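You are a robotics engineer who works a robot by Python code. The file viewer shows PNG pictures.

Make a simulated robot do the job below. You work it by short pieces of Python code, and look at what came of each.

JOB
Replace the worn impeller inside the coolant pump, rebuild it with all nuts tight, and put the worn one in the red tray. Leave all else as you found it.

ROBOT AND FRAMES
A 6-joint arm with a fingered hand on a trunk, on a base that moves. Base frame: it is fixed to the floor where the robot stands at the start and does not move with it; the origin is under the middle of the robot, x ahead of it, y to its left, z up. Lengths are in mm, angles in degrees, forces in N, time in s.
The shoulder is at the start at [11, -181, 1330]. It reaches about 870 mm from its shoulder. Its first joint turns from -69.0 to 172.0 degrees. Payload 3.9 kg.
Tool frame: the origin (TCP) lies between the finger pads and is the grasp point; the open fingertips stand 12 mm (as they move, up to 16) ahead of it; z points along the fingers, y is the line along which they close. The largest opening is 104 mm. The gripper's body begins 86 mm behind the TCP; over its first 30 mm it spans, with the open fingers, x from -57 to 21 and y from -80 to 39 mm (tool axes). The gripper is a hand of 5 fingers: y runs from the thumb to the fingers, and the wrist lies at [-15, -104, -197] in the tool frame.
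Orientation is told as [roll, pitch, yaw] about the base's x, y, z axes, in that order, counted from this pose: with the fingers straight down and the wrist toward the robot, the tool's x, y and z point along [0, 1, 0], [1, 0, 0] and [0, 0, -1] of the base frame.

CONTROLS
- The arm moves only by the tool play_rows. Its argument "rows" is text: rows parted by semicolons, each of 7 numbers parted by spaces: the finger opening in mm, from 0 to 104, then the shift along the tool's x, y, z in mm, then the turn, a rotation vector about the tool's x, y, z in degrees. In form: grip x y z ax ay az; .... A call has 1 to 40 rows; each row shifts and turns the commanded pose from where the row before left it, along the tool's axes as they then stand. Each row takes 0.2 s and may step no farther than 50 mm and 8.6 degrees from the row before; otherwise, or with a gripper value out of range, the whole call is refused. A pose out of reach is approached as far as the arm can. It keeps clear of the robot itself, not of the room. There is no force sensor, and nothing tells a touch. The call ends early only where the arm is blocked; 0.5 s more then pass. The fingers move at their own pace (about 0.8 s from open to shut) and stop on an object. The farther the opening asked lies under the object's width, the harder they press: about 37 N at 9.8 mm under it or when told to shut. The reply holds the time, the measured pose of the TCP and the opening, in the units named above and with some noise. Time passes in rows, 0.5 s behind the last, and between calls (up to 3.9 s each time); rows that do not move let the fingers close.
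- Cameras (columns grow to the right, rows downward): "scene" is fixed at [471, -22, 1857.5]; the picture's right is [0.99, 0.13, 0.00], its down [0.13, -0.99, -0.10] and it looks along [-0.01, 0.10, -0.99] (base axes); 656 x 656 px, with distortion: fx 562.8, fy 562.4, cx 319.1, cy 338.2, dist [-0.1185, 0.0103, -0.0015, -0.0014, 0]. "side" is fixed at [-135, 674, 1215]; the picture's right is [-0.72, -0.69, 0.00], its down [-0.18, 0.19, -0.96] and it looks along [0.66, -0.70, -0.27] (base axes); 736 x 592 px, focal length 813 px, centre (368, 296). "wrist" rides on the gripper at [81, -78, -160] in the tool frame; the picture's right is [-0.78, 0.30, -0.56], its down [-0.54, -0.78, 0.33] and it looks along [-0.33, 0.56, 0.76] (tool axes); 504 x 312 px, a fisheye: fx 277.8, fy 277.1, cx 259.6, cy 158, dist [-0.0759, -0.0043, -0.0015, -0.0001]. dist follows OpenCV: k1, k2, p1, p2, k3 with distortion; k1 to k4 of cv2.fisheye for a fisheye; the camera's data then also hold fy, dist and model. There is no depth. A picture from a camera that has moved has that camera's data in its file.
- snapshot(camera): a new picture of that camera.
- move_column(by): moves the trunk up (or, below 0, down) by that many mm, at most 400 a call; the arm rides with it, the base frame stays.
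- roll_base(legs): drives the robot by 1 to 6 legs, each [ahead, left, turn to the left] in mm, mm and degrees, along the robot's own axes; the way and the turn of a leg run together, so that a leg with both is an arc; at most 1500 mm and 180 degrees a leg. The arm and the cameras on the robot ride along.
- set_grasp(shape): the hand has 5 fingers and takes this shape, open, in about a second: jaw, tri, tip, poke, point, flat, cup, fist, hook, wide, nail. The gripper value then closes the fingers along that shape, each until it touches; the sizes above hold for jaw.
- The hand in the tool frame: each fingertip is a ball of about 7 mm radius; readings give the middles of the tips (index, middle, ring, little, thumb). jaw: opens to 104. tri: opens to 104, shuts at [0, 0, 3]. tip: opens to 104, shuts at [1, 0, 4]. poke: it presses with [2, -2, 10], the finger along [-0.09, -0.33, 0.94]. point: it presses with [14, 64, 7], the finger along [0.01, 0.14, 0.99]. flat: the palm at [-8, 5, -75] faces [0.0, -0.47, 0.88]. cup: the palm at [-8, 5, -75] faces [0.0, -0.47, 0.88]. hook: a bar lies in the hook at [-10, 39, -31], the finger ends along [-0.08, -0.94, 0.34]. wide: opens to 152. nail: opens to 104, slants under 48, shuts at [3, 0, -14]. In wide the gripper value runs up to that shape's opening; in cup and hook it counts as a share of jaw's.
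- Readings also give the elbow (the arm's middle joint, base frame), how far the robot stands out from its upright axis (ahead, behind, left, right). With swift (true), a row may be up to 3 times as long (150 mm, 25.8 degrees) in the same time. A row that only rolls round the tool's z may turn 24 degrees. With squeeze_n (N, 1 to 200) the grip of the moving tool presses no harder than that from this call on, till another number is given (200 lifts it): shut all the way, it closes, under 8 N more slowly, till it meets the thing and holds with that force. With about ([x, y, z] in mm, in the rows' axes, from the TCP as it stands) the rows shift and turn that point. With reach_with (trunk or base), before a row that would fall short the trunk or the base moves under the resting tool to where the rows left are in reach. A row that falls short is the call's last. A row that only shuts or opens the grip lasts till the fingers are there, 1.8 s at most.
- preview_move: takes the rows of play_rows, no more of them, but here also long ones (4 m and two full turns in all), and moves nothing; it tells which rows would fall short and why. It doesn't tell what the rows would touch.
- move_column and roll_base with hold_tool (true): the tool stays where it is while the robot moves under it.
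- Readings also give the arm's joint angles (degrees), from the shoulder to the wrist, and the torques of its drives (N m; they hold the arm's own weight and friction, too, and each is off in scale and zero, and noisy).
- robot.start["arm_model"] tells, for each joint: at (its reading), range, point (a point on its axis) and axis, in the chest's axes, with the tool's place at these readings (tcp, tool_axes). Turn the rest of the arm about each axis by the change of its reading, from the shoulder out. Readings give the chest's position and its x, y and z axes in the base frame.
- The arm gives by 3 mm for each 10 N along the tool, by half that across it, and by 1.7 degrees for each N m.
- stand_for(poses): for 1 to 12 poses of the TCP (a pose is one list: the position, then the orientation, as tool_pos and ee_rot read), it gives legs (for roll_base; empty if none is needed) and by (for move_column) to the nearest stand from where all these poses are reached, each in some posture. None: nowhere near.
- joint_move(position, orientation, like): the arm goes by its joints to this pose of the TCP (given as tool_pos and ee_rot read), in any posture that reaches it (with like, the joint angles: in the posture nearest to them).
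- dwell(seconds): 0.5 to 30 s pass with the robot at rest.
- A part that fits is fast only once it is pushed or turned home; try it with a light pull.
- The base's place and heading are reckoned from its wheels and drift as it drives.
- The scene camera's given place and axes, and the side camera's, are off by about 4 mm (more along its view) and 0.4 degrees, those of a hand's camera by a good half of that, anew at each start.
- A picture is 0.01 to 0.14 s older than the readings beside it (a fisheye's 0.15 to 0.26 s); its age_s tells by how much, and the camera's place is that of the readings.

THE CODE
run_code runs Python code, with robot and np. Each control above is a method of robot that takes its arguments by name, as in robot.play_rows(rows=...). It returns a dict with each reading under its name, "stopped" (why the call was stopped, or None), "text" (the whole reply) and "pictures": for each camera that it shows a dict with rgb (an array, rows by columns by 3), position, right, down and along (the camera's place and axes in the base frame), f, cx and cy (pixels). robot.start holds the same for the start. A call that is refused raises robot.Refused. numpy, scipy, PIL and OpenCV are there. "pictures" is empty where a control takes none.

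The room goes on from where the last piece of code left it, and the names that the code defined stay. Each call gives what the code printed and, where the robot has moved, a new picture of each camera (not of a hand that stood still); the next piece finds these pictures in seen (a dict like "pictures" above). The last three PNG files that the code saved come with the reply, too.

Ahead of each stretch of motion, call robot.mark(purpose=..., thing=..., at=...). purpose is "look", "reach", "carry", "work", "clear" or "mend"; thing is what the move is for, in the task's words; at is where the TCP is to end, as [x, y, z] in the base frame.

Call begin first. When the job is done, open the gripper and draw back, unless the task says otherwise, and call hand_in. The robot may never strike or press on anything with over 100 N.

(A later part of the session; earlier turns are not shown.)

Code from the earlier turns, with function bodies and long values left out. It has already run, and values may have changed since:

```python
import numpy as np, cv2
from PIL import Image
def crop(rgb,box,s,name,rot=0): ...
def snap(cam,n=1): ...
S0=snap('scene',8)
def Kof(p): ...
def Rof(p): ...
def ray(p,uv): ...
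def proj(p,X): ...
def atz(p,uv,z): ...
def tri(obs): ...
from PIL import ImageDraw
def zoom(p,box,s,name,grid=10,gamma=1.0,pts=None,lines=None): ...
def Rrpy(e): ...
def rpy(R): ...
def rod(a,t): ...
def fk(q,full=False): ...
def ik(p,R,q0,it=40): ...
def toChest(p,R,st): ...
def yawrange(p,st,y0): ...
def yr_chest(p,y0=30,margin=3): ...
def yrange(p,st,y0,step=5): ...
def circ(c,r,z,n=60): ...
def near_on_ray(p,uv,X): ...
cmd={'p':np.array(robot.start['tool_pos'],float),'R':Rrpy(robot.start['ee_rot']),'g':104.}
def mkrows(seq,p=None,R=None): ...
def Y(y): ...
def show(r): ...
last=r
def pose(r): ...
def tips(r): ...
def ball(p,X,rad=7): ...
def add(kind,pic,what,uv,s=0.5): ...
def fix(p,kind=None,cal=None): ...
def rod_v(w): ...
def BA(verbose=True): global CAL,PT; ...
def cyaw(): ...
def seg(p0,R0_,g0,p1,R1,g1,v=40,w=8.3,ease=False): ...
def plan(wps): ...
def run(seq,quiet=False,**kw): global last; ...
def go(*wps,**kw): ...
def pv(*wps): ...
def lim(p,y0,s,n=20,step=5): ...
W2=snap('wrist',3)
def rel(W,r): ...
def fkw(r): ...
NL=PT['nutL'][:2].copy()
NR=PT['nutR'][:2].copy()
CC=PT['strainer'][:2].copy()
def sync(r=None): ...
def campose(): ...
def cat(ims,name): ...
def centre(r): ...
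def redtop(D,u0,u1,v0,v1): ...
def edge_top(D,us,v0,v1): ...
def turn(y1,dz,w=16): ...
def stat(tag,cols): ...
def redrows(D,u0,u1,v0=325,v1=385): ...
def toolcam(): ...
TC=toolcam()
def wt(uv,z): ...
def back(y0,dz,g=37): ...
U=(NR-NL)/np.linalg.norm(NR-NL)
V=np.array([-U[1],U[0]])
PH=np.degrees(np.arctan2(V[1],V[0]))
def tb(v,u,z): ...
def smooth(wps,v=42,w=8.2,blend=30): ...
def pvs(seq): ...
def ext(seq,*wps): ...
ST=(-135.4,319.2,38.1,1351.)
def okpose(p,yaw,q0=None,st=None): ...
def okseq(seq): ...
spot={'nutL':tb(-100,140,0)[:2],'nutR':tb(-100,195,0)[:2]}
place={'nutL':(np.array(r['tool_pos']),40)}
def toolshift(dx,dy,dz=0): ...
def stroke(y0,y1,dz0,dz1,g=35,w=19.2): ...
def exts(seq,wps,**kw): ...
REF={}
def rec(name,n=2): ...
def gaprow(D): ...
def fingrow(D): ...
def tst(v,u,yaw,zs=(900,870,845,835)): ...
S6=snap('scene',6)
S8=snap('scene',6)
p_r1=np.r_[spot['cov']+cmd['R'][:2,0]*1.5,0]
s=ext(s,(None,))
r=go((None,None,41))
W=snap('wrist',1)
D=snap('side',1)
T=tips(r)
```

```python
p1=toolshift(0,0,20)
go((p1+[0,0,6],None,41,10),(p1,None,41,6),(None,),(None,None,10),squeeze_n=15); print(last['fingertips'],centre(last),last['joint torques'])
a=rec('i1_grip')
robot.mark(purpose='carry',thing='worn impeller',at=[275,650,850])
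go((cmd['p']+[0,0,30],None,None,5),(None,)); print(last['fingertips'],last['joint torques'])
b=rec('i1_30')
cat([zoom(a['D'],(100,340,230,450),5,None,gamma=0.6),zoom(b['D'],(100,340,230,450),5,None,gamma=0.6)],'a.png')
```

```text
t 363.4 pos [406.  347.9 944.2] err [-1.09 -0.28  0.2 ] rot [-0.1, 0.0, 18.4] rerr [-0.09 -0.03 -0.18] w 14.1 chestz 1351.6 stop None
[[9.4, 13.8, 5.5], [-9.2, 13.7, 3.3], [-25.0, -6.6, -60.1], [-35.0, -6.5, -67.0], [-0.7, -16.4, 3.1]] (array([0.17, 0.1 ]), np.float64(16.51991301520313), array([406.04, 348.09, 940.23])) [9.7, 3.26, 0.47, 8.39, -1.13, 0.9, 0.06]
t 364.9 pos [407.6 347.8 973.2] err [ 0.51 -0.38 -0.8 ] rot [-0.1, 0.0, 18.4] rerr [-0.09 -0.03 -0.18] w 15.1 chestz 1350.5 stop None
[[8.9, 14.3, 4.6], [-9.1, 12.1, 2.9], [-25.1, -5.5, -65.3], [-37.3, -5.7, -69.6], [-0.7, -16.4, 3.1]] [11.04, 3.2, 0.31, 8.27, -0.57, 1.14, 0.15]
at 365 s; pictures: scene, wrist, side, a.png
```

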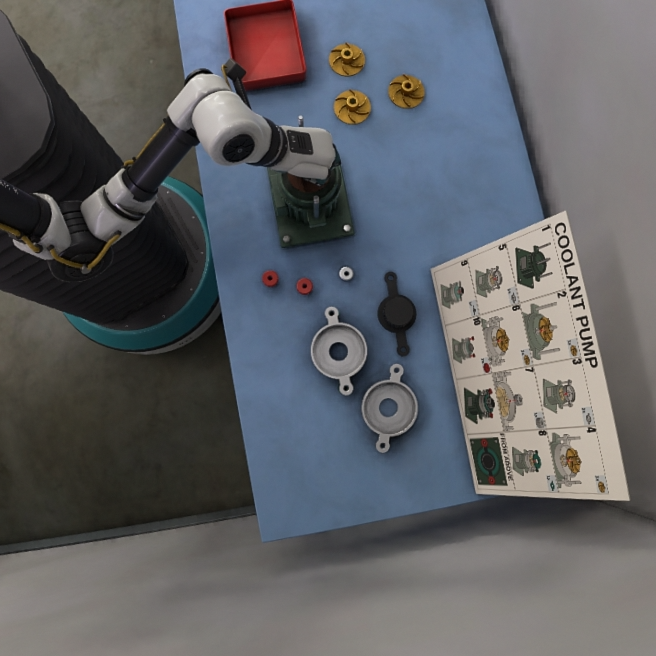

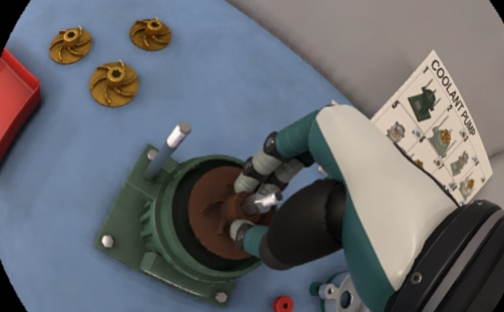

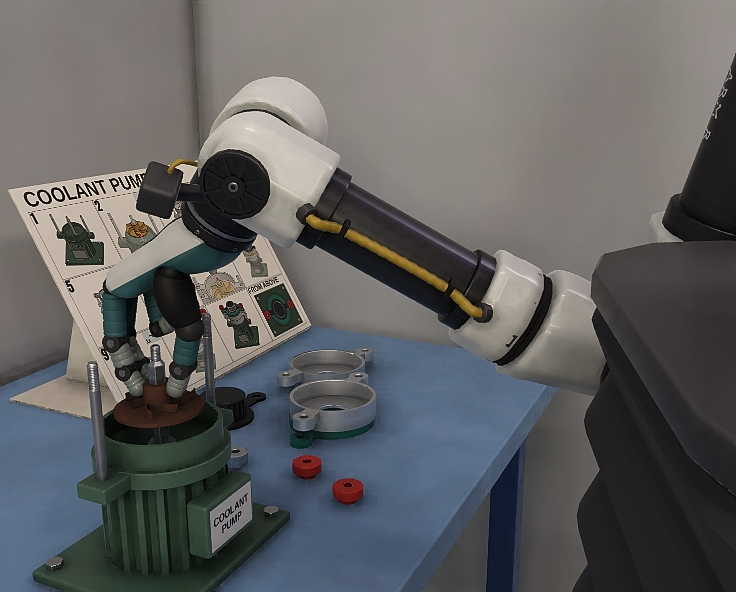

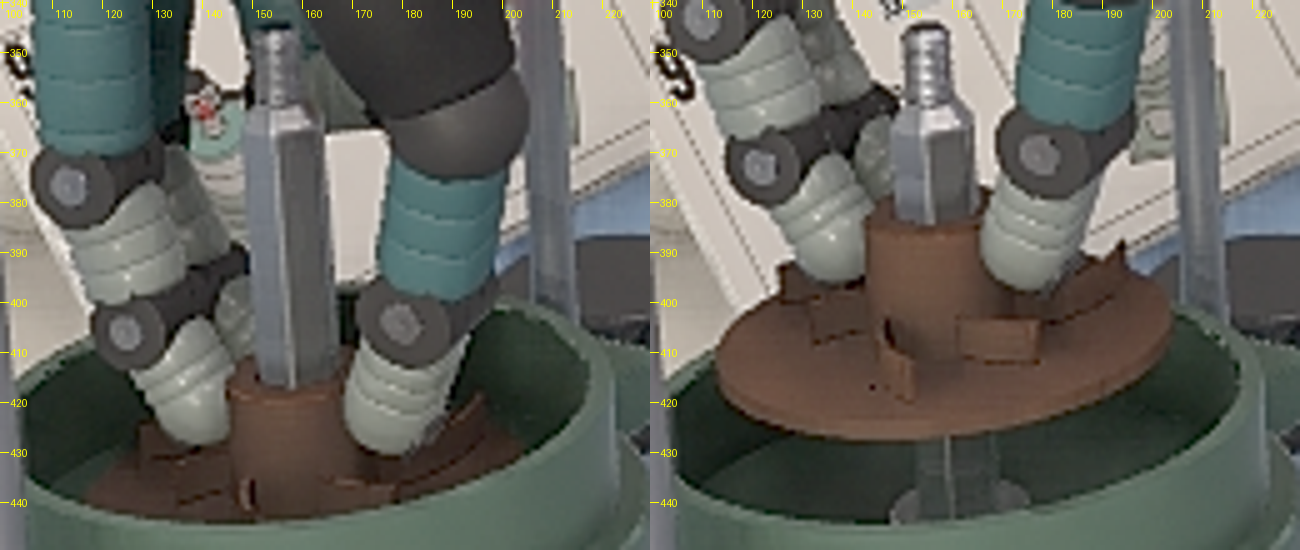

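```python
go((toolshift(-0.4,0,-30),None,None,6),(toolshift(-0.4,0,-58),None,None,7),(None,)); print(last['fingertips'],last['joint torques'])
b=rec('i1_up',2)
rim=atz(fix(S0),[(225,11),(292,0),(306,71),(236,83)],855); TRc=rim.mean(0)[:2]; print(rim,TRc)
zoom(b['D'],(100,290,220,420),4,'a.png',gamma=0.7)
for yw in (60,75,90):
    s=smooth([(cmd['p']+[0,0,20],),([*(TRc*0.7+CC*0.3),1030],yw),([*TRc,930],yw),([*TRc,848],yw)],v=40); print(yw,end=' '); pvs(s)
```

```text
t 367.4 pos [ 407.7  347.2 1033.1] err [ 0.48 -0.61  1.1 ] rot [0.0, 0.1, 18.4] rerr [-0.03  0.09 -0.18] w 14.9 chestz 1350.3 stop None
[[8.9, 14.3, 4.6], [-9.1, 12.1, 2.9], [-25.1, -5.5, -65.3], [-37.3, -5.7, -69.6], [0.3, -17.3, 2.2]] [10.84, 3.67, 0.09, 6.51, -0.97, 0.93, 0.09]
[[188.52 703.83 855.  ]
 [316.88 745.78 855.  ]
 [367.02 591.51 855.  ]
 [237.4  548.48 855.  ]] [277.46 647.4 ]
60 13 would fall short: row 5, 6, 7, 8, 9, 10, 11 (row 5: the arm would meet the robot's body; short by 26.0 mm and 5.0 degrees; no clear posture reaches the last pose from here; it does with the base 0.0 mm ahead and 100.0 to the left; it does with the tool turned 
75 14 would fall short: row 7, 8, 9, 10, 11, 12, 13, 14 (row 7: the arm would meet the robot's body; short by 27.0 mm and 7.0 degrees; another posture of the arm reaches the last pose; with reach_with the robot looks for a place from which the rows are in reach)
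90 16 would fall short: row 11, 12, 13, 14, 15, 16 (row 11: the arm would meet the robot's body; short by 37.0 mm and 1.0 degrees; another posture of the arm reaches the last pose; with reach_with the robot looks for a place from which the rows are in reach)
at 367 s; pictures: scene, wrist, side, a.png
```

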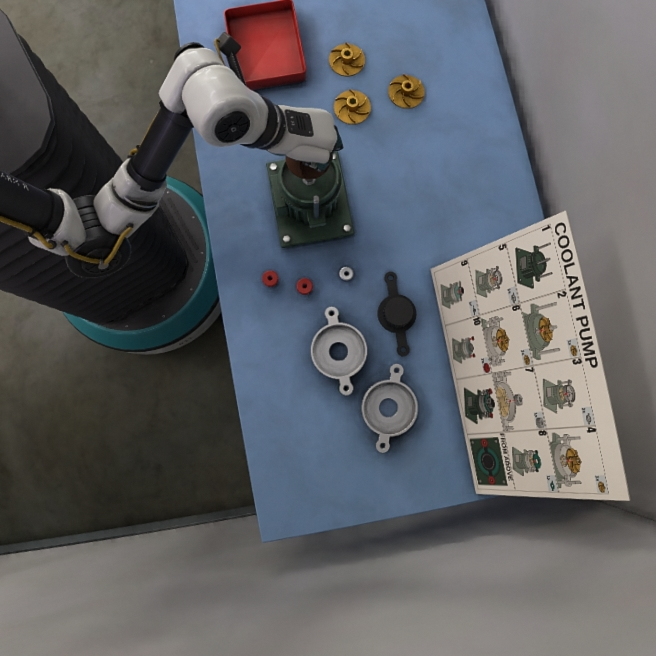

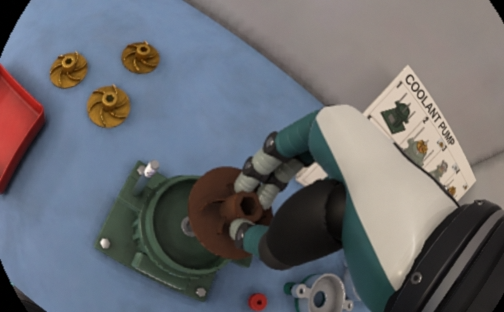

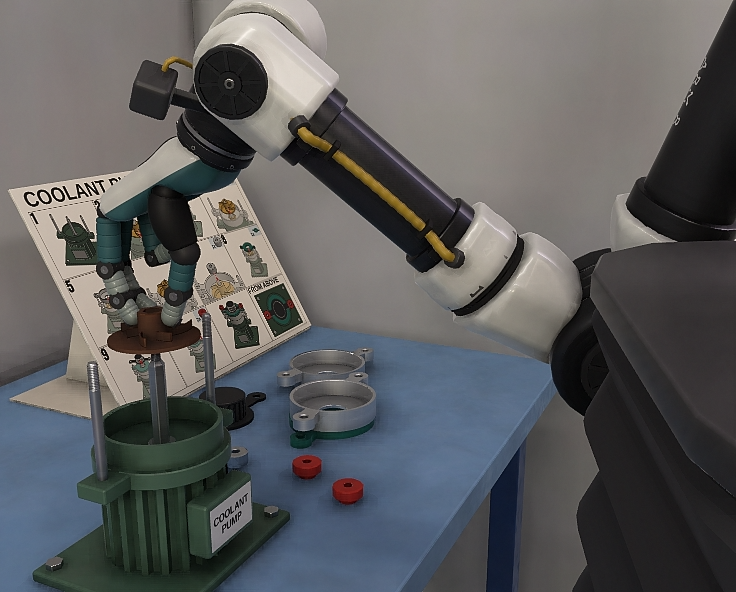

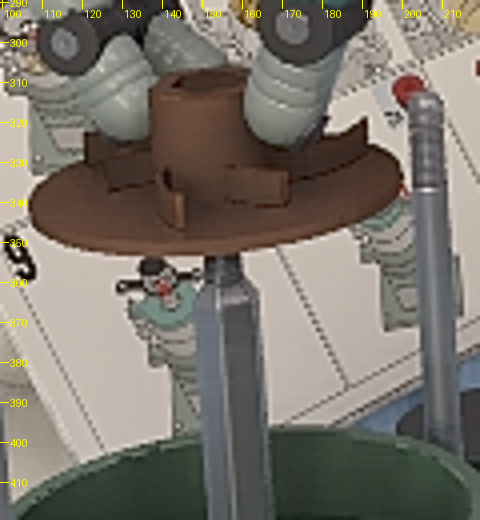

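```python
print((rim[:,:2]-CC)@V,(rim[:,:2]-CC)@U)
for sp in ((-14,-296),(-25,-305)):
  for yw in (80,95,105,115,125):
    P=tb(*sp,0)[:2]
    s=smooth([(cmd['p']+[0,0,20],25),(tb(20,-200,1035),yw*0.75),([*P,930],yw),([*P,848],yw)],v=40); print(sp,yw,end=' '); 
    t=robot.preview_move(rows=';'.join(mkrows(s)))['text'].split('\n')[0]; print(len(s),t[:120])
```

```text
[-93.9   41.14  39.53 -97.05] [-406.74 -405.62 -243.41 -243.91]
(-14, -296) 80 13 would fall short: row 7, 8, 9, 10, 11, 12, 13 (row 7: the arm would meet the robot's body; short by 19.0 mm and 3.0 degr
(-14, -296) 95 13 would fall short: row 9, 10, 11, 12, 13 (row 9: the arm would meet the robot's body; short by 28.0 mm and 4.0 degrees; a
(-14, -296) 105 14 would fall short: row 11, 12 (row 11: the arm would meet the robot's body; short by 14.0 mm and 2.0 degrees; another pos
(-14, -296) 115 15 every row is in reach
(-14, -296) 125 16 every row is in reach
(-25, -305) 80 13 would fall short: row 7, 8, 9, 10, 11, 12, 13 (row 7: the arm would meet the robot's body; short by 24.0 mm and 4.0 degr
(-25, -305) 95 14 would fall short: row 9, 10, 11, 12, 13, 14 (row 9: the arm would meet the robot's body; short by 19.0 mm and 3.0 degree
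(-25, -305) 105 15 would fall short: row 11, 12, 13 (row 11: the arm would meet the robot's body; short by 15.0 mm and 3.0 degrees; another
(-25, -305) 115 16 would fall short: row 13, 14 (row 13: the arm would meet the robot's body; short by 8.0 mm and 1.0 degrees; another post
(-25, -305) 125 16 every row is in reach
at 367 s; pictures: scene, wrist, side
```

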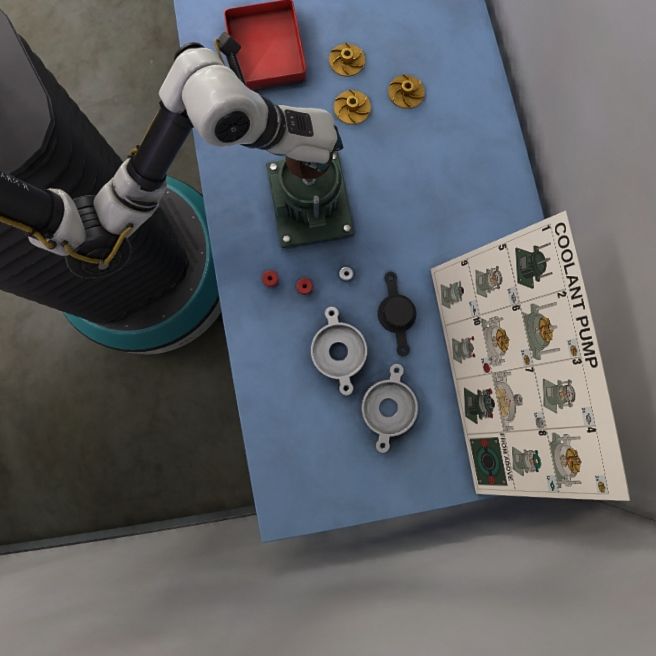

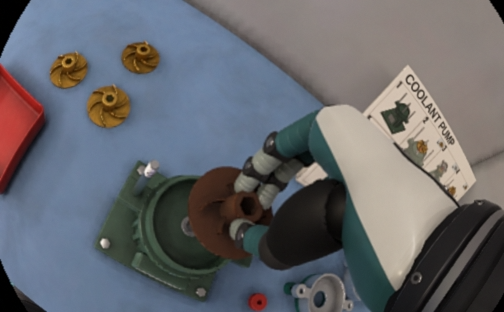

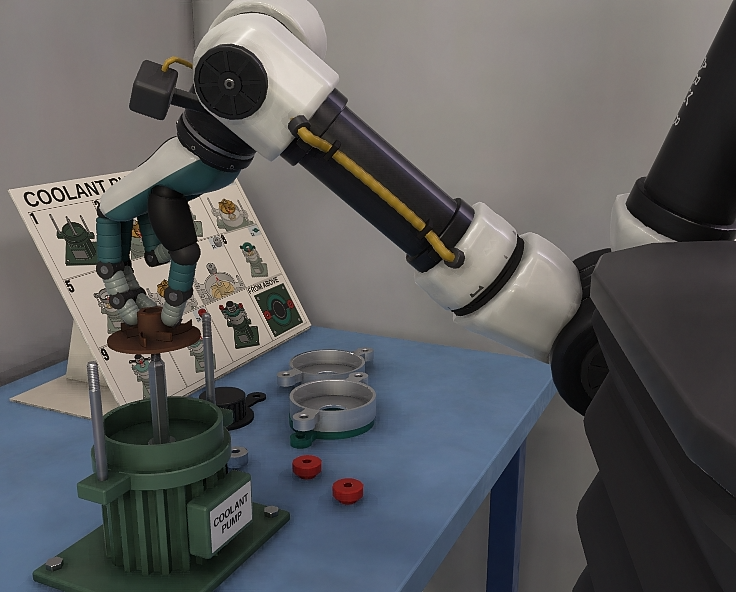

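```python
P=tb(-14,-297,0)[:2]
robot.mark(purpose='carry',thing='worn impeller',at=[*P,848])
s=smooth([(cmd['p']+[0,0,20],25),(tb(20,-200,1035),92),([*P,935],120),([*P,886],120)],v=40); s=ext(s,(None,))
if pvs(s):
    r=run(s); b=rec('i1_hover2',2); z=cmd['p'][2]
    Pf=fix(b['W']); zoom(b['W'],(100,60,400,312),4,'a.png',gamma=0.7,lines=[proj(Pf,circ(P,35,823)),proj(Pf,np.concatenate([np.linspace(rim[i],rim[(i+1)%4],12) for i in range(4)]))])
```

```text
16 every row is in reach
t 371.5 pos [299.9 625.3 887.4] err [0.69 0.05 1.4 ] rot [-0.1, -0.1, 119.7] rerr [ 0.14 -0.04 -0.3 ] w 14.0 chestz 1350.4 stop None
at 371 s; pictures: scene, wrist, side, a.png
```

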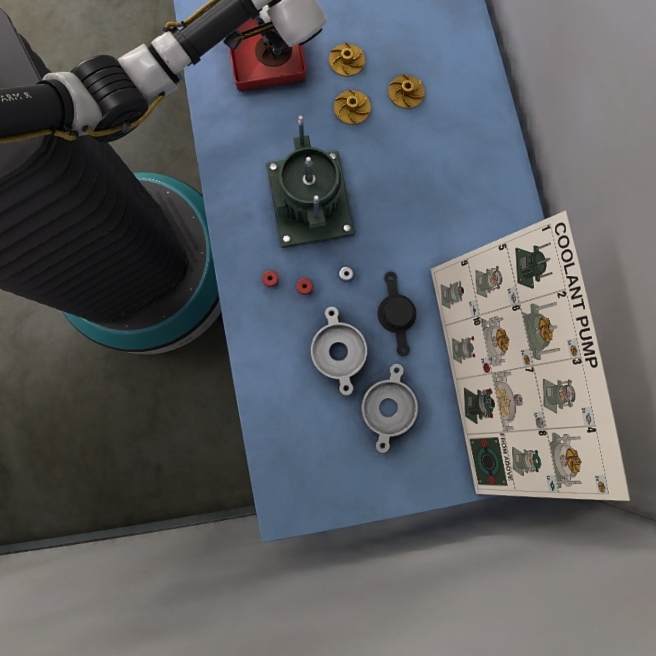

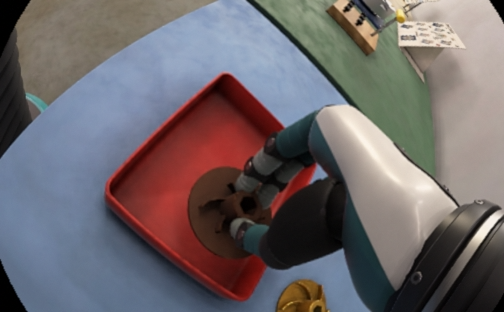

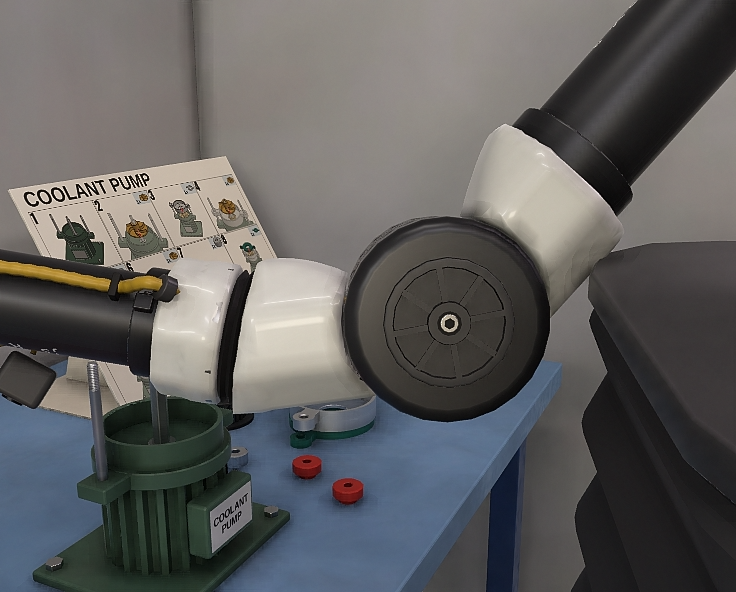

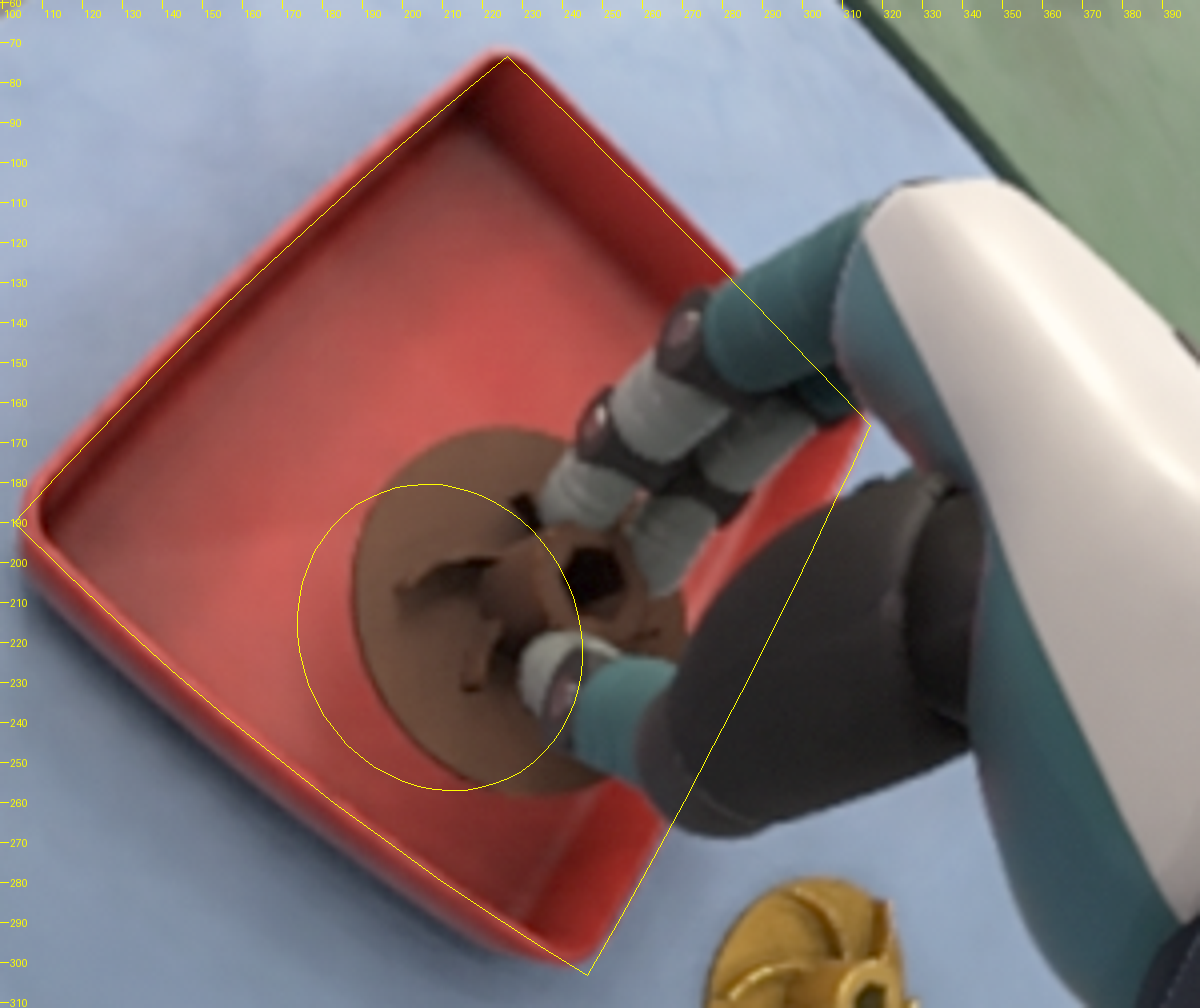

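```python
t0=last['joint torques']
r=go(([*P,853],None,None,17),([*P,846.3],None,None,3.4),(None,)); print(t0,r['joint torques'])
b=rec('i1_set',2)
cat([zoom(x['W'],(180,150,300,270),4,None,gamma=0.7) for x in(REF['i1_hover2'],b)],'a.png')
for k,a_ in (('i3_hover2',(281.3,103.5)),):
    print(tri([(fix(S0),(407.3,85.0)),(fix(REF[k]['W']),a_),(fix(W2),(150.6,67.7))]))
print(atz(fix(S0),(407.3,85.0),843.5))
```

```text
t 372.7 pos [299.6 624.3 848.4] err [ 0.39 -0.95  2.1 ] rot [-0.1, -0.2, 119.8] rerr [ 0.22  0.01 -0.2 ] w 14.0 chestz 1350.4 stop None
[17.01, -4.43, 0.51, 7.86, 0.1, 0.21, 0.08] [16.97, -3.16, 0.39, 6.69, 0.19, 0.24, 0.08]
(array([564.8 , 598.76, 842.92]), [array([-0. , -0.3]), array([-0.4, -0.6]), array([0.4, 0.5])])
[564.86 597.91 843.5 ]
at 373 s; pictures: scene, wrist, side, a.png
```

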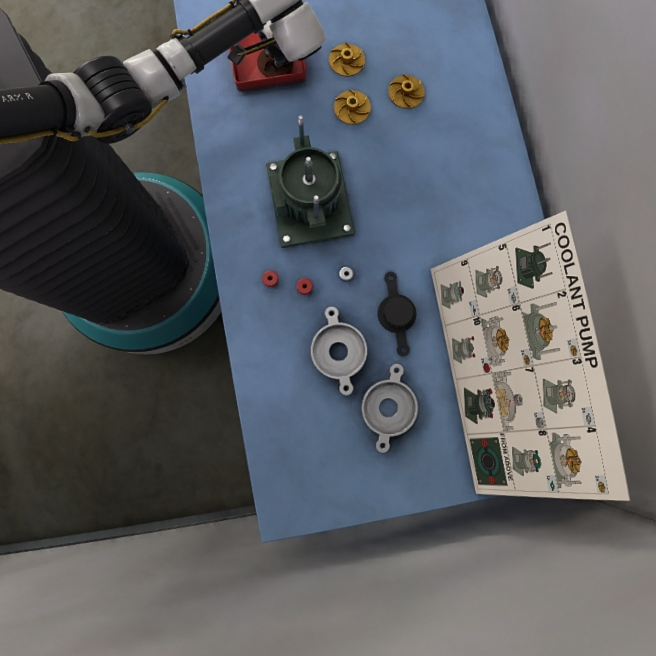

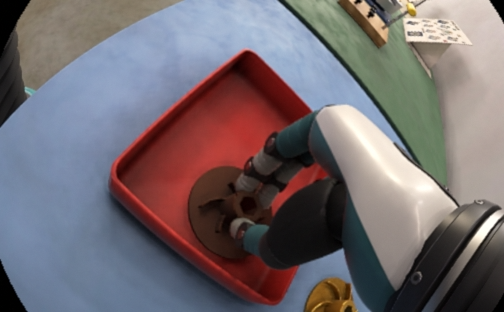

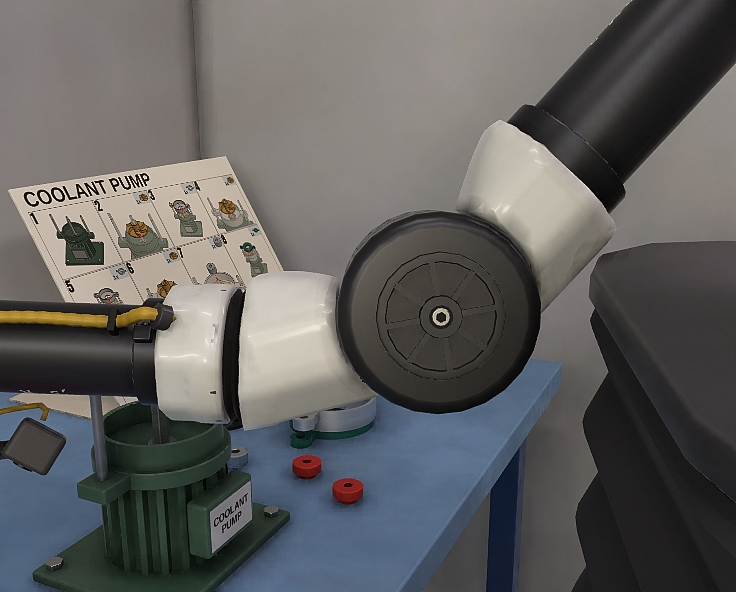

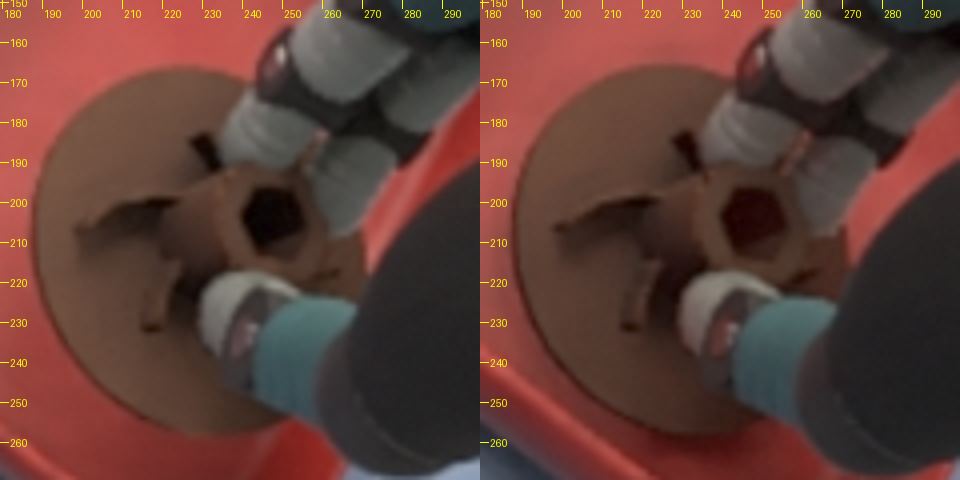

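```python
robot.mark(purpose='clear',thing='worn impeller',at=[*P,910])
go((None,None,38),(cmd['p']+[0,0,60],None,None,30),quiet=True)
from scipy.ndimage import map_coordinates
def rect(p,c,z,R=40,s=6,gamma=0.8,axes=((1,0),(0,1))):
    g=np.arange(-R*s,R*s+1)/s; X,Yy=np.meshgrid(g,-g); a=np.array(axes,float)
    Pw=np.c_[c[0]+X.ravel()*a[0,0]+Yy.ravel()*a[1,0],c[1]+X.ravel()*a[0,1]+Yy.ravel()*a[1,1],np.full(X.size,z)]; uv=proj(p,Pw)
    im=np.stack([map_coordinates(p['rgb'][...,k].astype(float),[uv[:,1],uv[:,0]],order=3).reshape(X.shape) for k in range(3)],-1)
    return Image.fromarray((255*(np.clip(im,0,255)/255)**gamma).astype(np.uint8))
def rays(im,R=40,s=6,step=10):
    d=ImageDraw.Draw(im);c=R*s
    for a in range(0,360,step):
        t=np.radians(a); r0=36 if a%30 else 35; d.line([c+r0*s*np.cos(t),c-r0*s*np.sin(t),c+39*s*np.cos(t),c-39*s*np.sin(t)],fill='red' if a%60==0 else 'cyan')
    return im
NI=np.array([564.8,598.3]);S10=snap('scene',6)
cat([rays(rect(fix(S8),CC,945+6)),rays(rect(fix(S6),CC,969+6)),rays(rect(fix(S0),NI,819.5+6))],'a.png')
cat([rays(rect(fix(REF['i2_hover']['W']),CC,945+9.5)),rays(rect(fix(REF['i3_hover']['W']),CC,969+9.5)),rays(rect(fix(REF['i1_hover']['W']),NI,819.5+9.5))],'b.png')
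```

```text
at 375 s; pictures: scene, wrist, side, a.png, b.png
```

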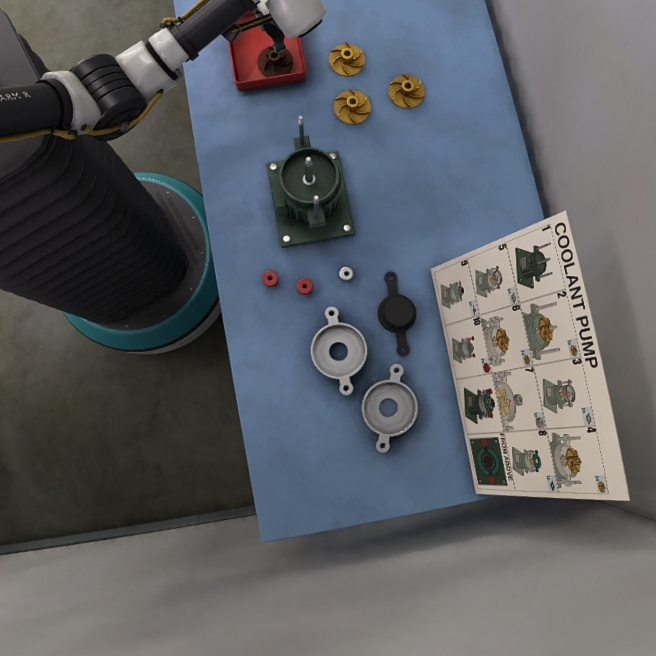

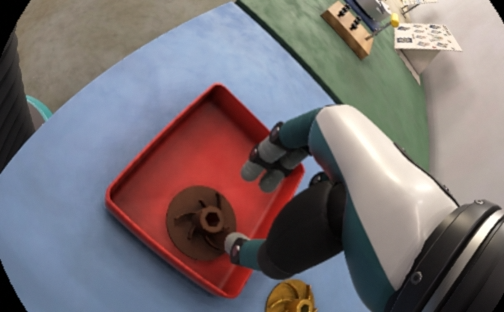

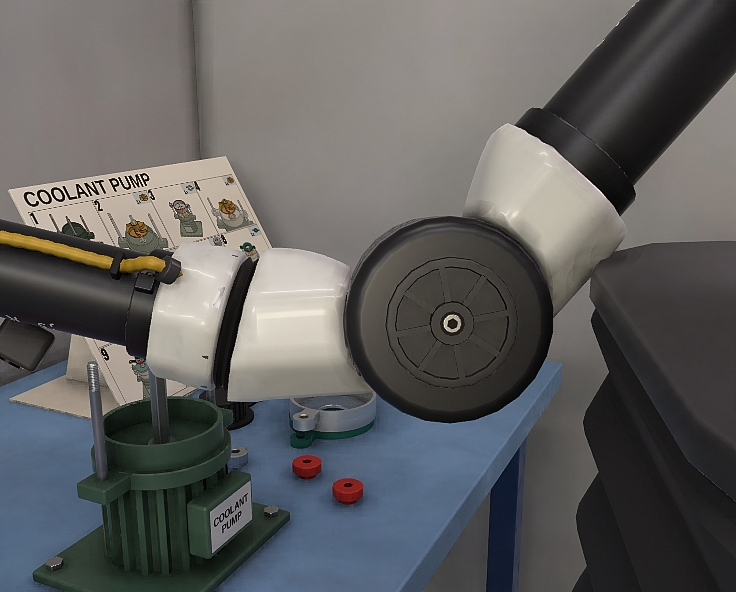

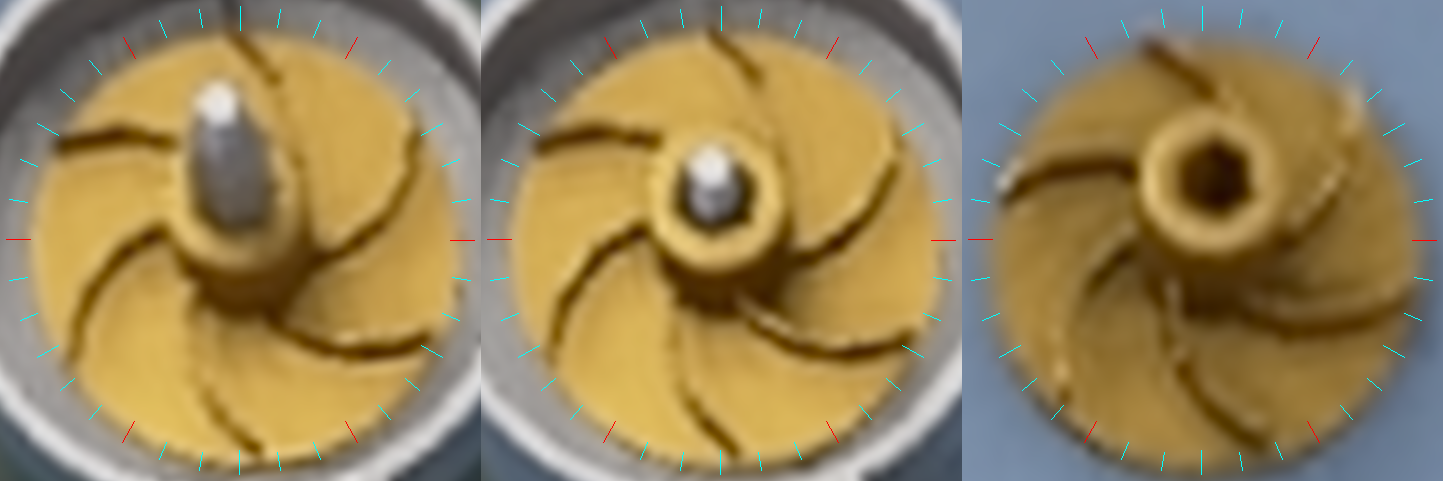

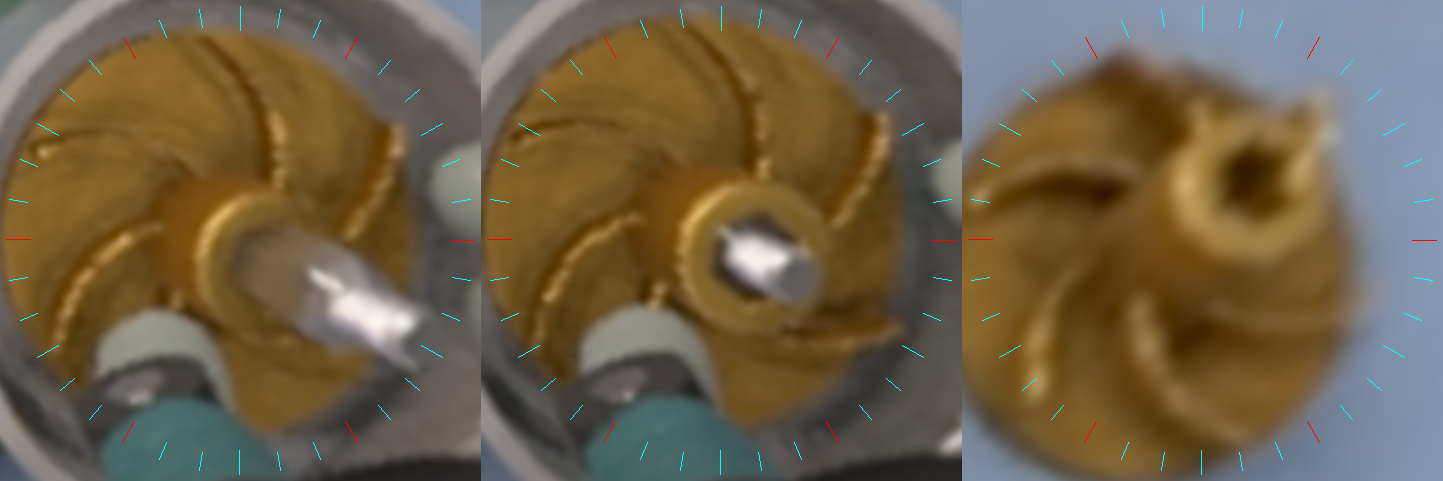

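```python
for yw in (25,35,45):
    s=smooth([(tb(20,-270,960),100),(tb(130,-230,960),60),([*NI,930],yw),([*NI,841],yw)],v=40)
    t=robot.preview_move(rows=';'.join(mkrows(s)))['text'].split('\n')[0]; print(yw,len(s),t[:330])
    for zc in (1300,1280,1260,1240,1220):
        q,e=ik(*toChest([*NI,841],Y(yw),(ST[0],ST[1],ST[2],zc)),np.array([60,-10,0,40,0,-40,0.]),100); print('   ',zc,round(e,1),q.round())
```

```text
25 15 would fall short: row 13, 14, 15 (row 13: the arm is stretched; short by 28.0 mm and 4.0 degrees; the last pose is in reach with the trunk moved by -200.0 mm; with reach_with the robot looks for a place from which the rows are in reach)
    1300 24.9 [ 53.  -3.   0.  25. -13. -43.  21.]
    1280 16.7 [ 55.  -4.   0.  25. -14. -45.  21.]
    1260 137.5 [ 71.  -3.   0.   2. -21. -30.  31.]
    1240 4.3 [ 66.  -3.   0.   9. -17. -40.  25.]
    1220 0.0 [ 61.  -4.   0.  22. -15. -48.  22.]
35 14 would fall short: row 12, 13, 14 (row 12: the arm is stretched; short by 29.0 mm and 3.0 degrees; the last pose is in reach with the trunk moved by -200.0 mm; with reach_with the robot looks for a place from which the rows are in reach)
    1300 24.3 [ 54.  -2.   0.  25.  -5. -42.   6.]
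    1280 16.6 [ 56.  -2.   0.  25.  -5. -44.   7.]
    1260 10.0 [ 57.  -2.   0.  25.  -5. -45.   7.]
    1240 1.2 [ 63.  -2.   0.  16.  -5. -42.   7.]
    1220 0.0 [ 61.  -2.   0.  24.  -5. -49.   7.]
45 13 would fall short: row 11, 12, 13 (row 11: the arm is stretched; short by 31.0 mm and 2.0 degrees; the last pose is in reach with the trunk moved by -200.0 mm; with reach_with the robot looks for a place from which the rows are in reach)
    1300 28.1 [ 55.  -0.   0.  25.   5. -43.  -8.]
    1280 20.5 [ 57.  -0.   0.  25.   5. -45.  -8.]
    1260 13.3 [ 58.  -0.   0.  25.   5. -47.  -8.]
    1240 5.4 [ 71.  -0.   0.   2.   6. -37. -10.]
    1220 0.0 [ 64.  -0.   0.  20.   5. -47.  -9.]
at 375 s; pictures: scene, wrist, side
```

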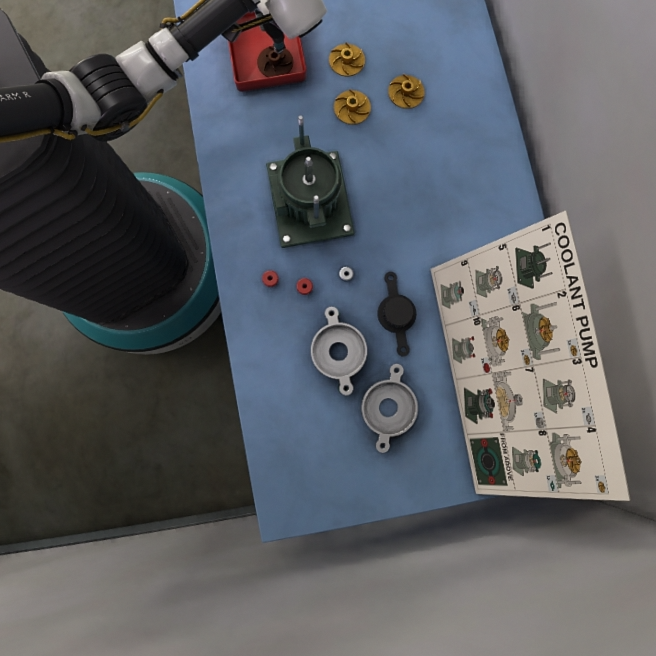

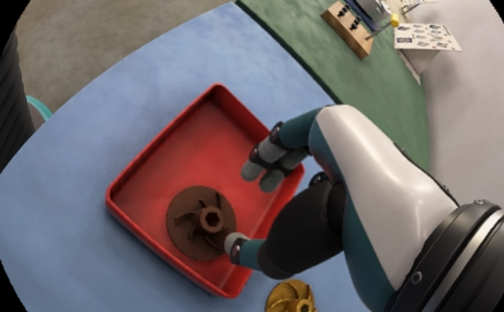

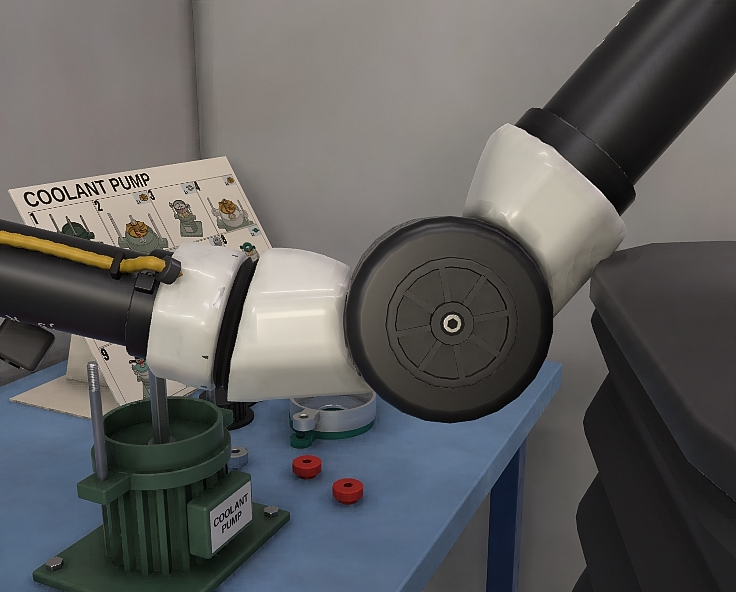

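```python
def segd(a,b,x):
    t=np.clip((x-a)@(b-a)/((b-a)@(b-a)),0,1); return np.linalg.norm(a+t*(b-a)-x)
for yw in (30,40):
  for zc in (1205,1195,1180):
    st=(ST[0],ST[1],ST[2],zc); q,e=ik(*toChest([*NI,841],Y(yw),st),np.array([55,-5,0,40,0,-50,0.]),100)
    _,_,Pj,_=fk(q,True); Rb=rod(np.array([0,0,1.]),np.radians(ST[2])); c=np.array([ST[0],ST[1],0])+Rb@np.array([-28,-5,zc]); Pw=Pj@Rb.T+c
    print(yw,zc,round(e,1),q.round(),'elbow',Pw[2].round(),'wrist',Pw[4].round(),[round(segd(Pw[2],Pw[4],np.array(x)),0) for x in([*NL,1012],[*CC,1003],[*NR,1012])])
s=smooth([(tb(0,-285,965),112),(tb(130,-225,1015),60),([*NI,1018],32)],v=40); pvs(s); pvs(ext(s,([*NI,996],)))
```

```text
30 1205 0.0 [ 60.  -3.   0.  29.  -9. -52.  14.] elbow [ 213.  382. 1066.] wrist [ 482.  533. 1038.] [np.float64(69.0), np.float64(134.0), np.float64(196.0)]
30 1195 0.0 [ 59.  -3.   0.  31.  -9. -55.  13.] elbow [ 212.  381. 1054.] wrist [ 482.  533. 1038.] [np.float64(67.0), np.float64(132.0), np.float64(194.0)]
30 1180 0.0 [ 59.  -3.   0.  35.  -9. -58.  13.] elbow [ 212.  381. 1039.] wrist [ 482.  533. 1038.] [np.float64(63.0), np.float64(130.0), np.float64(193.0)]
40 1205 0.0 [ 61.  -1.   0.  29.   0. -53.  -1.] elbow [ 221.  376. 1071.] wrist [ 494.  520. 1038.] [np.float64(60.0), np.float64(123.0), np.float64(184.0)]
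40 1195 0.0 [ 60.  -1.   0.  32.   0. -55.  -1.] elbow [ 220.  375. 1059.] wrist [ 494.  520. 1038.] [np.float64(56.0), np.float64(120.0), np.float64(182.0)]
40 1180 0.0 [ 60.  -1.   0.  35.   0. -58.  -1.] elbow [ 220.  375. 1042.] wrist [ 494.  520. 1038.] [np.float64(52.0), np.float64(117.0), np.float64(180.0)]
13 every row is in reach
14 every row is in reach
at 375 s; pictures: scene, wrist, side
```

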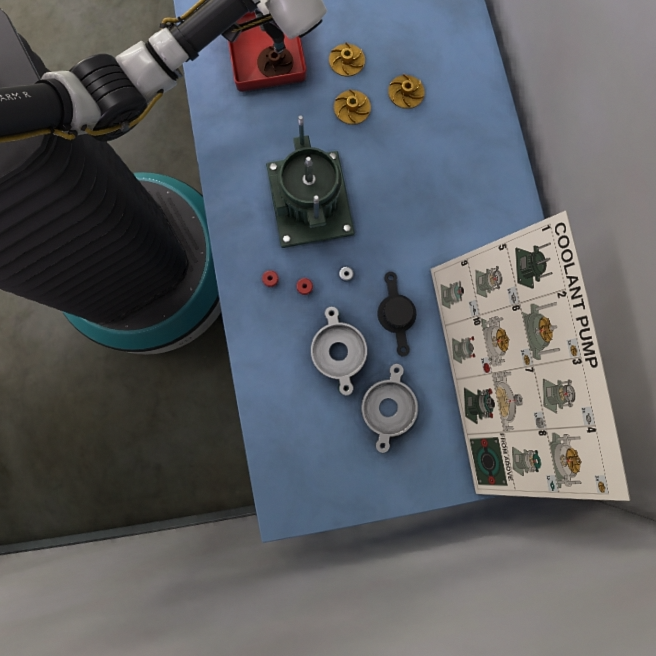

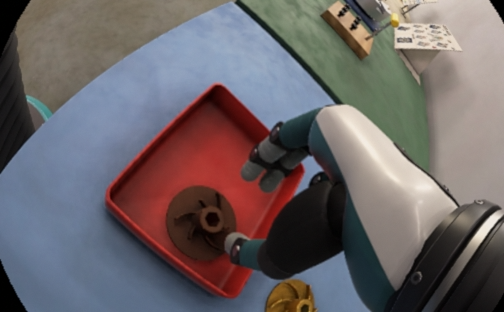

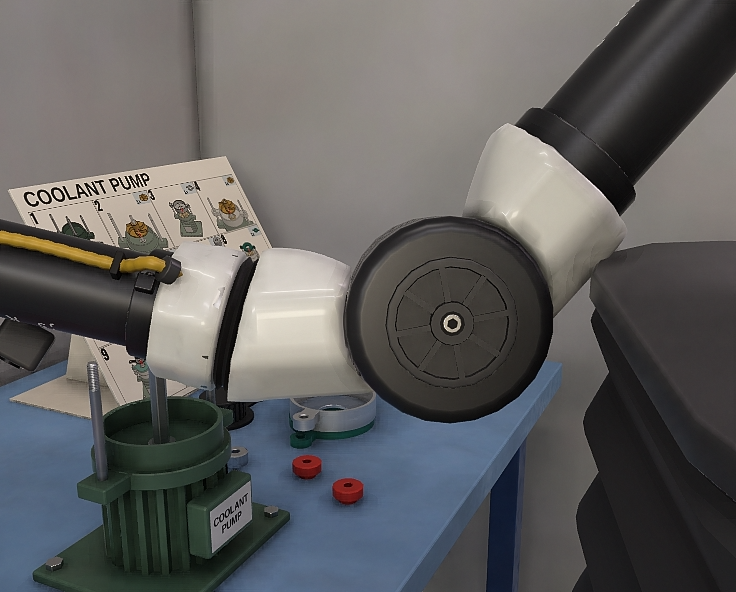

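```python
robot.mark(purpose='reach',thing='new impeller',at=[*NI,843])
s=smooth([(tb(0,-285,965),112,38),(tb(130,-225,1015),56,38),([*NI,1018],24,38)],v=40)
if pvs(s):
    run(s)
    r=robot.move_column(by=-152); show(r); last=r; cmd['p']=cmd['p']+[0,0,-152]; print(cmd['p'])
    r=robot.dwell(seconds=0.5); last=r; show(r); print(r['fingertips'])
    b=rec('in_hover',3); z=r['tool_pos'][2]
    cat([zoom(b['W'],(170,150,300,270),6,None,gamma=0.7,lines=[proj(TC,circ([0,0],11.7,z-843.5)),proj(TC,circ([0,0],35,z-822))])],'a.png')
```

```text
14 every row is in reach
t 378.0 pos [ 565.5  596.5 1019.1] err [ 0.7 -1.8  1.1] rot [0.1, -0.1, 23.8] rerr [ 0.13 -0.05 -0.2 ] w 38.8 chestz 1350.4 stop None
t 380.6 pos [566.7, 598.5, 868.5] rot [0.1, 0.0, 23.9] w 38.8 stop None q [57.4, -4.1, 0.0, 47.6, -13.6, -65.9, 18.3] tau [20.46, -0.17, 0.46, 7.64, -0.98, 0.79, 0.09] chest [-141.7, 313.1, 1197.6]
[564.8 598.3 866. ]
t 381.1 pos [565.6, 597.5, 867.1] rot [0.1, 0.1, 23.9] w 38.8 stop None q [57.4, -4.1, 0.0, 47.4, -13.6, -65.8, 18.4] tau [19.79, -0.24, 0.3, 7.94, -1.03, 0.63, 0.08] chest [-141.4, 313.2, 1197.7]
[[8.9, 26.5, 4.3], [-9.2, 26.5, 4.0], [-25.2, -7.4, -54.8], [-36.1, -9.0, -62.2], [0.0, -26.5, 3.1]]
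at 381 s; pictures: scene, wrist, side, a.png
```

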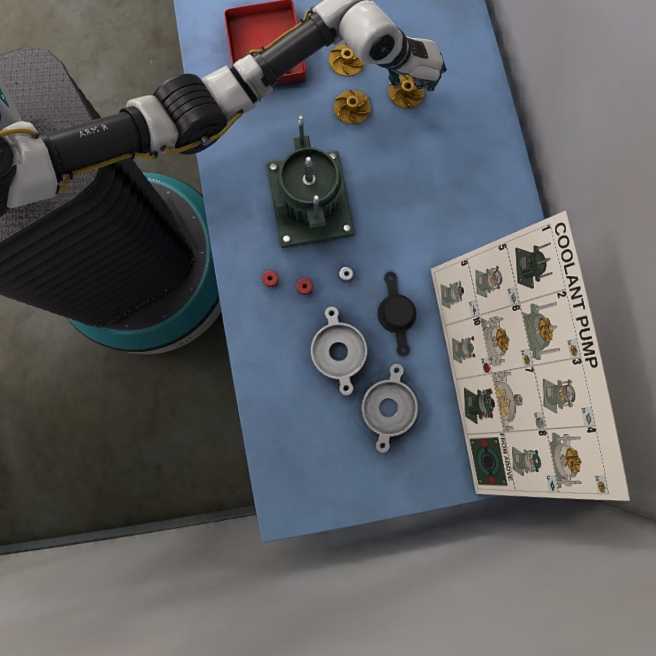

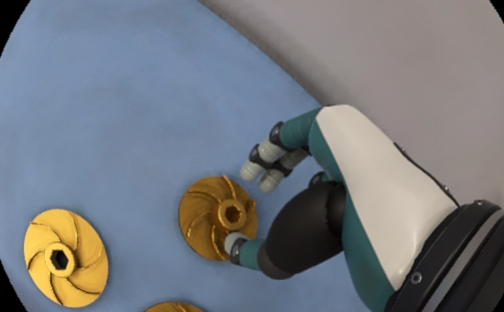

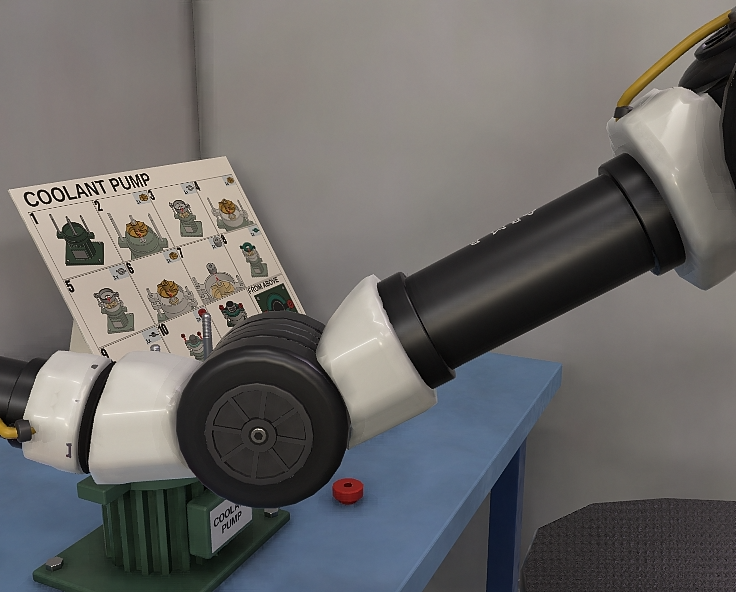

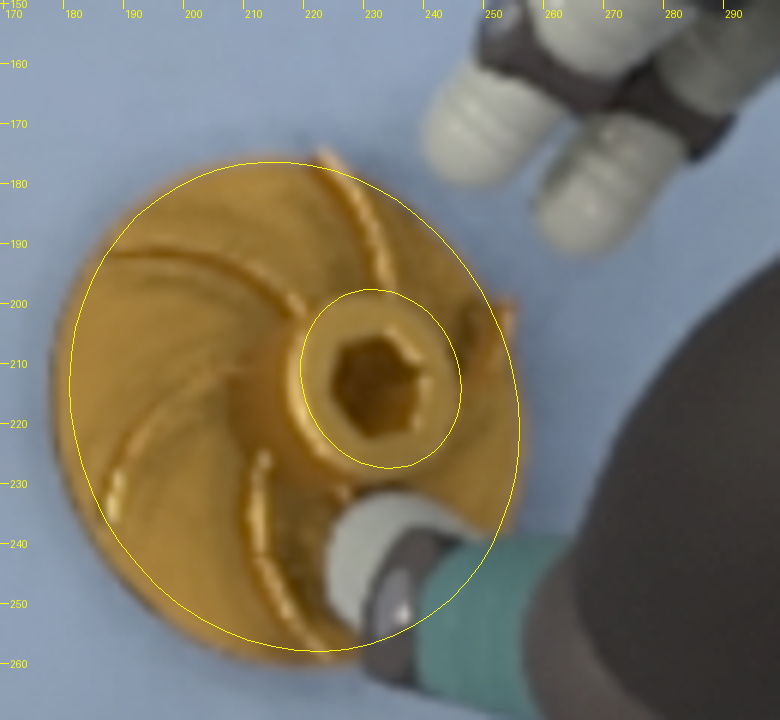

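```python
print(wt((232.2,213.6),23.3))
p1=toolshift(0.1,-0.9,25)
s=plan([(p1+[0,0,6],None,38,10),(p1,None,38,6),(None,),(None,None,10)])
if pvs(s):
    run(s,squeeze_n=13); print(last['fingertips'],centre(last))
    a=rec('in_grip',2)
    robot.mark(purpose='carry',thing='new impeller',at=[*CC,945])
    go((cmd['p']+[0,0,24],None,None,8))
    r=robot.move_column(by=152); show(r); last=r; cmd['p']=cmd['p']+[0,0,152]; print(cmd['p'])
    b=rec('in_lift',2)
    cat([zoom(x['W'],(180,150,300,270),5,None,gamma=0.7) for x in(a,b)],'a.png')
```

```text
[ 0.68 -1.35 23.3 ]
5 every row is in reach
t 383.5 pos [565.2 598.  841.3] err [ 1.26 -0.03  0.3 ] rot [0.1, 0.2, 23.9] rerr [ 0.01  0.22 -0.1 ] w 18.8 chestz 1197.7 stop None
[[8.9, 14.0, 4.3], [-8.5, 12.8, 3.4], [-24.6, -6.8, -60.8], [-36.5, -8.2, -66.4], [0.0, -16.7, 1.9]] (array([ 1.15, -0.39]), np.float64(16.346895988174836), array([564.36, 598.89, 838.1 ]))
t 384.6 pos [563.7 597.2 864.1] err [-0.24 -0.83 -0.9 ] rot [0.1, 0.2, 23.9] rerr [ 0.01  0.22 -0.1 ] w 18.2 chestz 1198.6 stop None
t 387.1 pos [564.7, 597.0, 1016.7] rot [0.0, 0.0, 23.9] w 16.6 stop None q [58.1, -3.9, 0.0, 37.0, -14.3, -59.8, 20.1] tau [22.3, -0.25, 0.46, 8.9, -1.11, 0.83, 0.03] chest [-153.9, 301.2, 1354.0]
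[ 563.94  598.03 1017.  ]
at 387 s; pictures: scene, wrist, side, a.png
```

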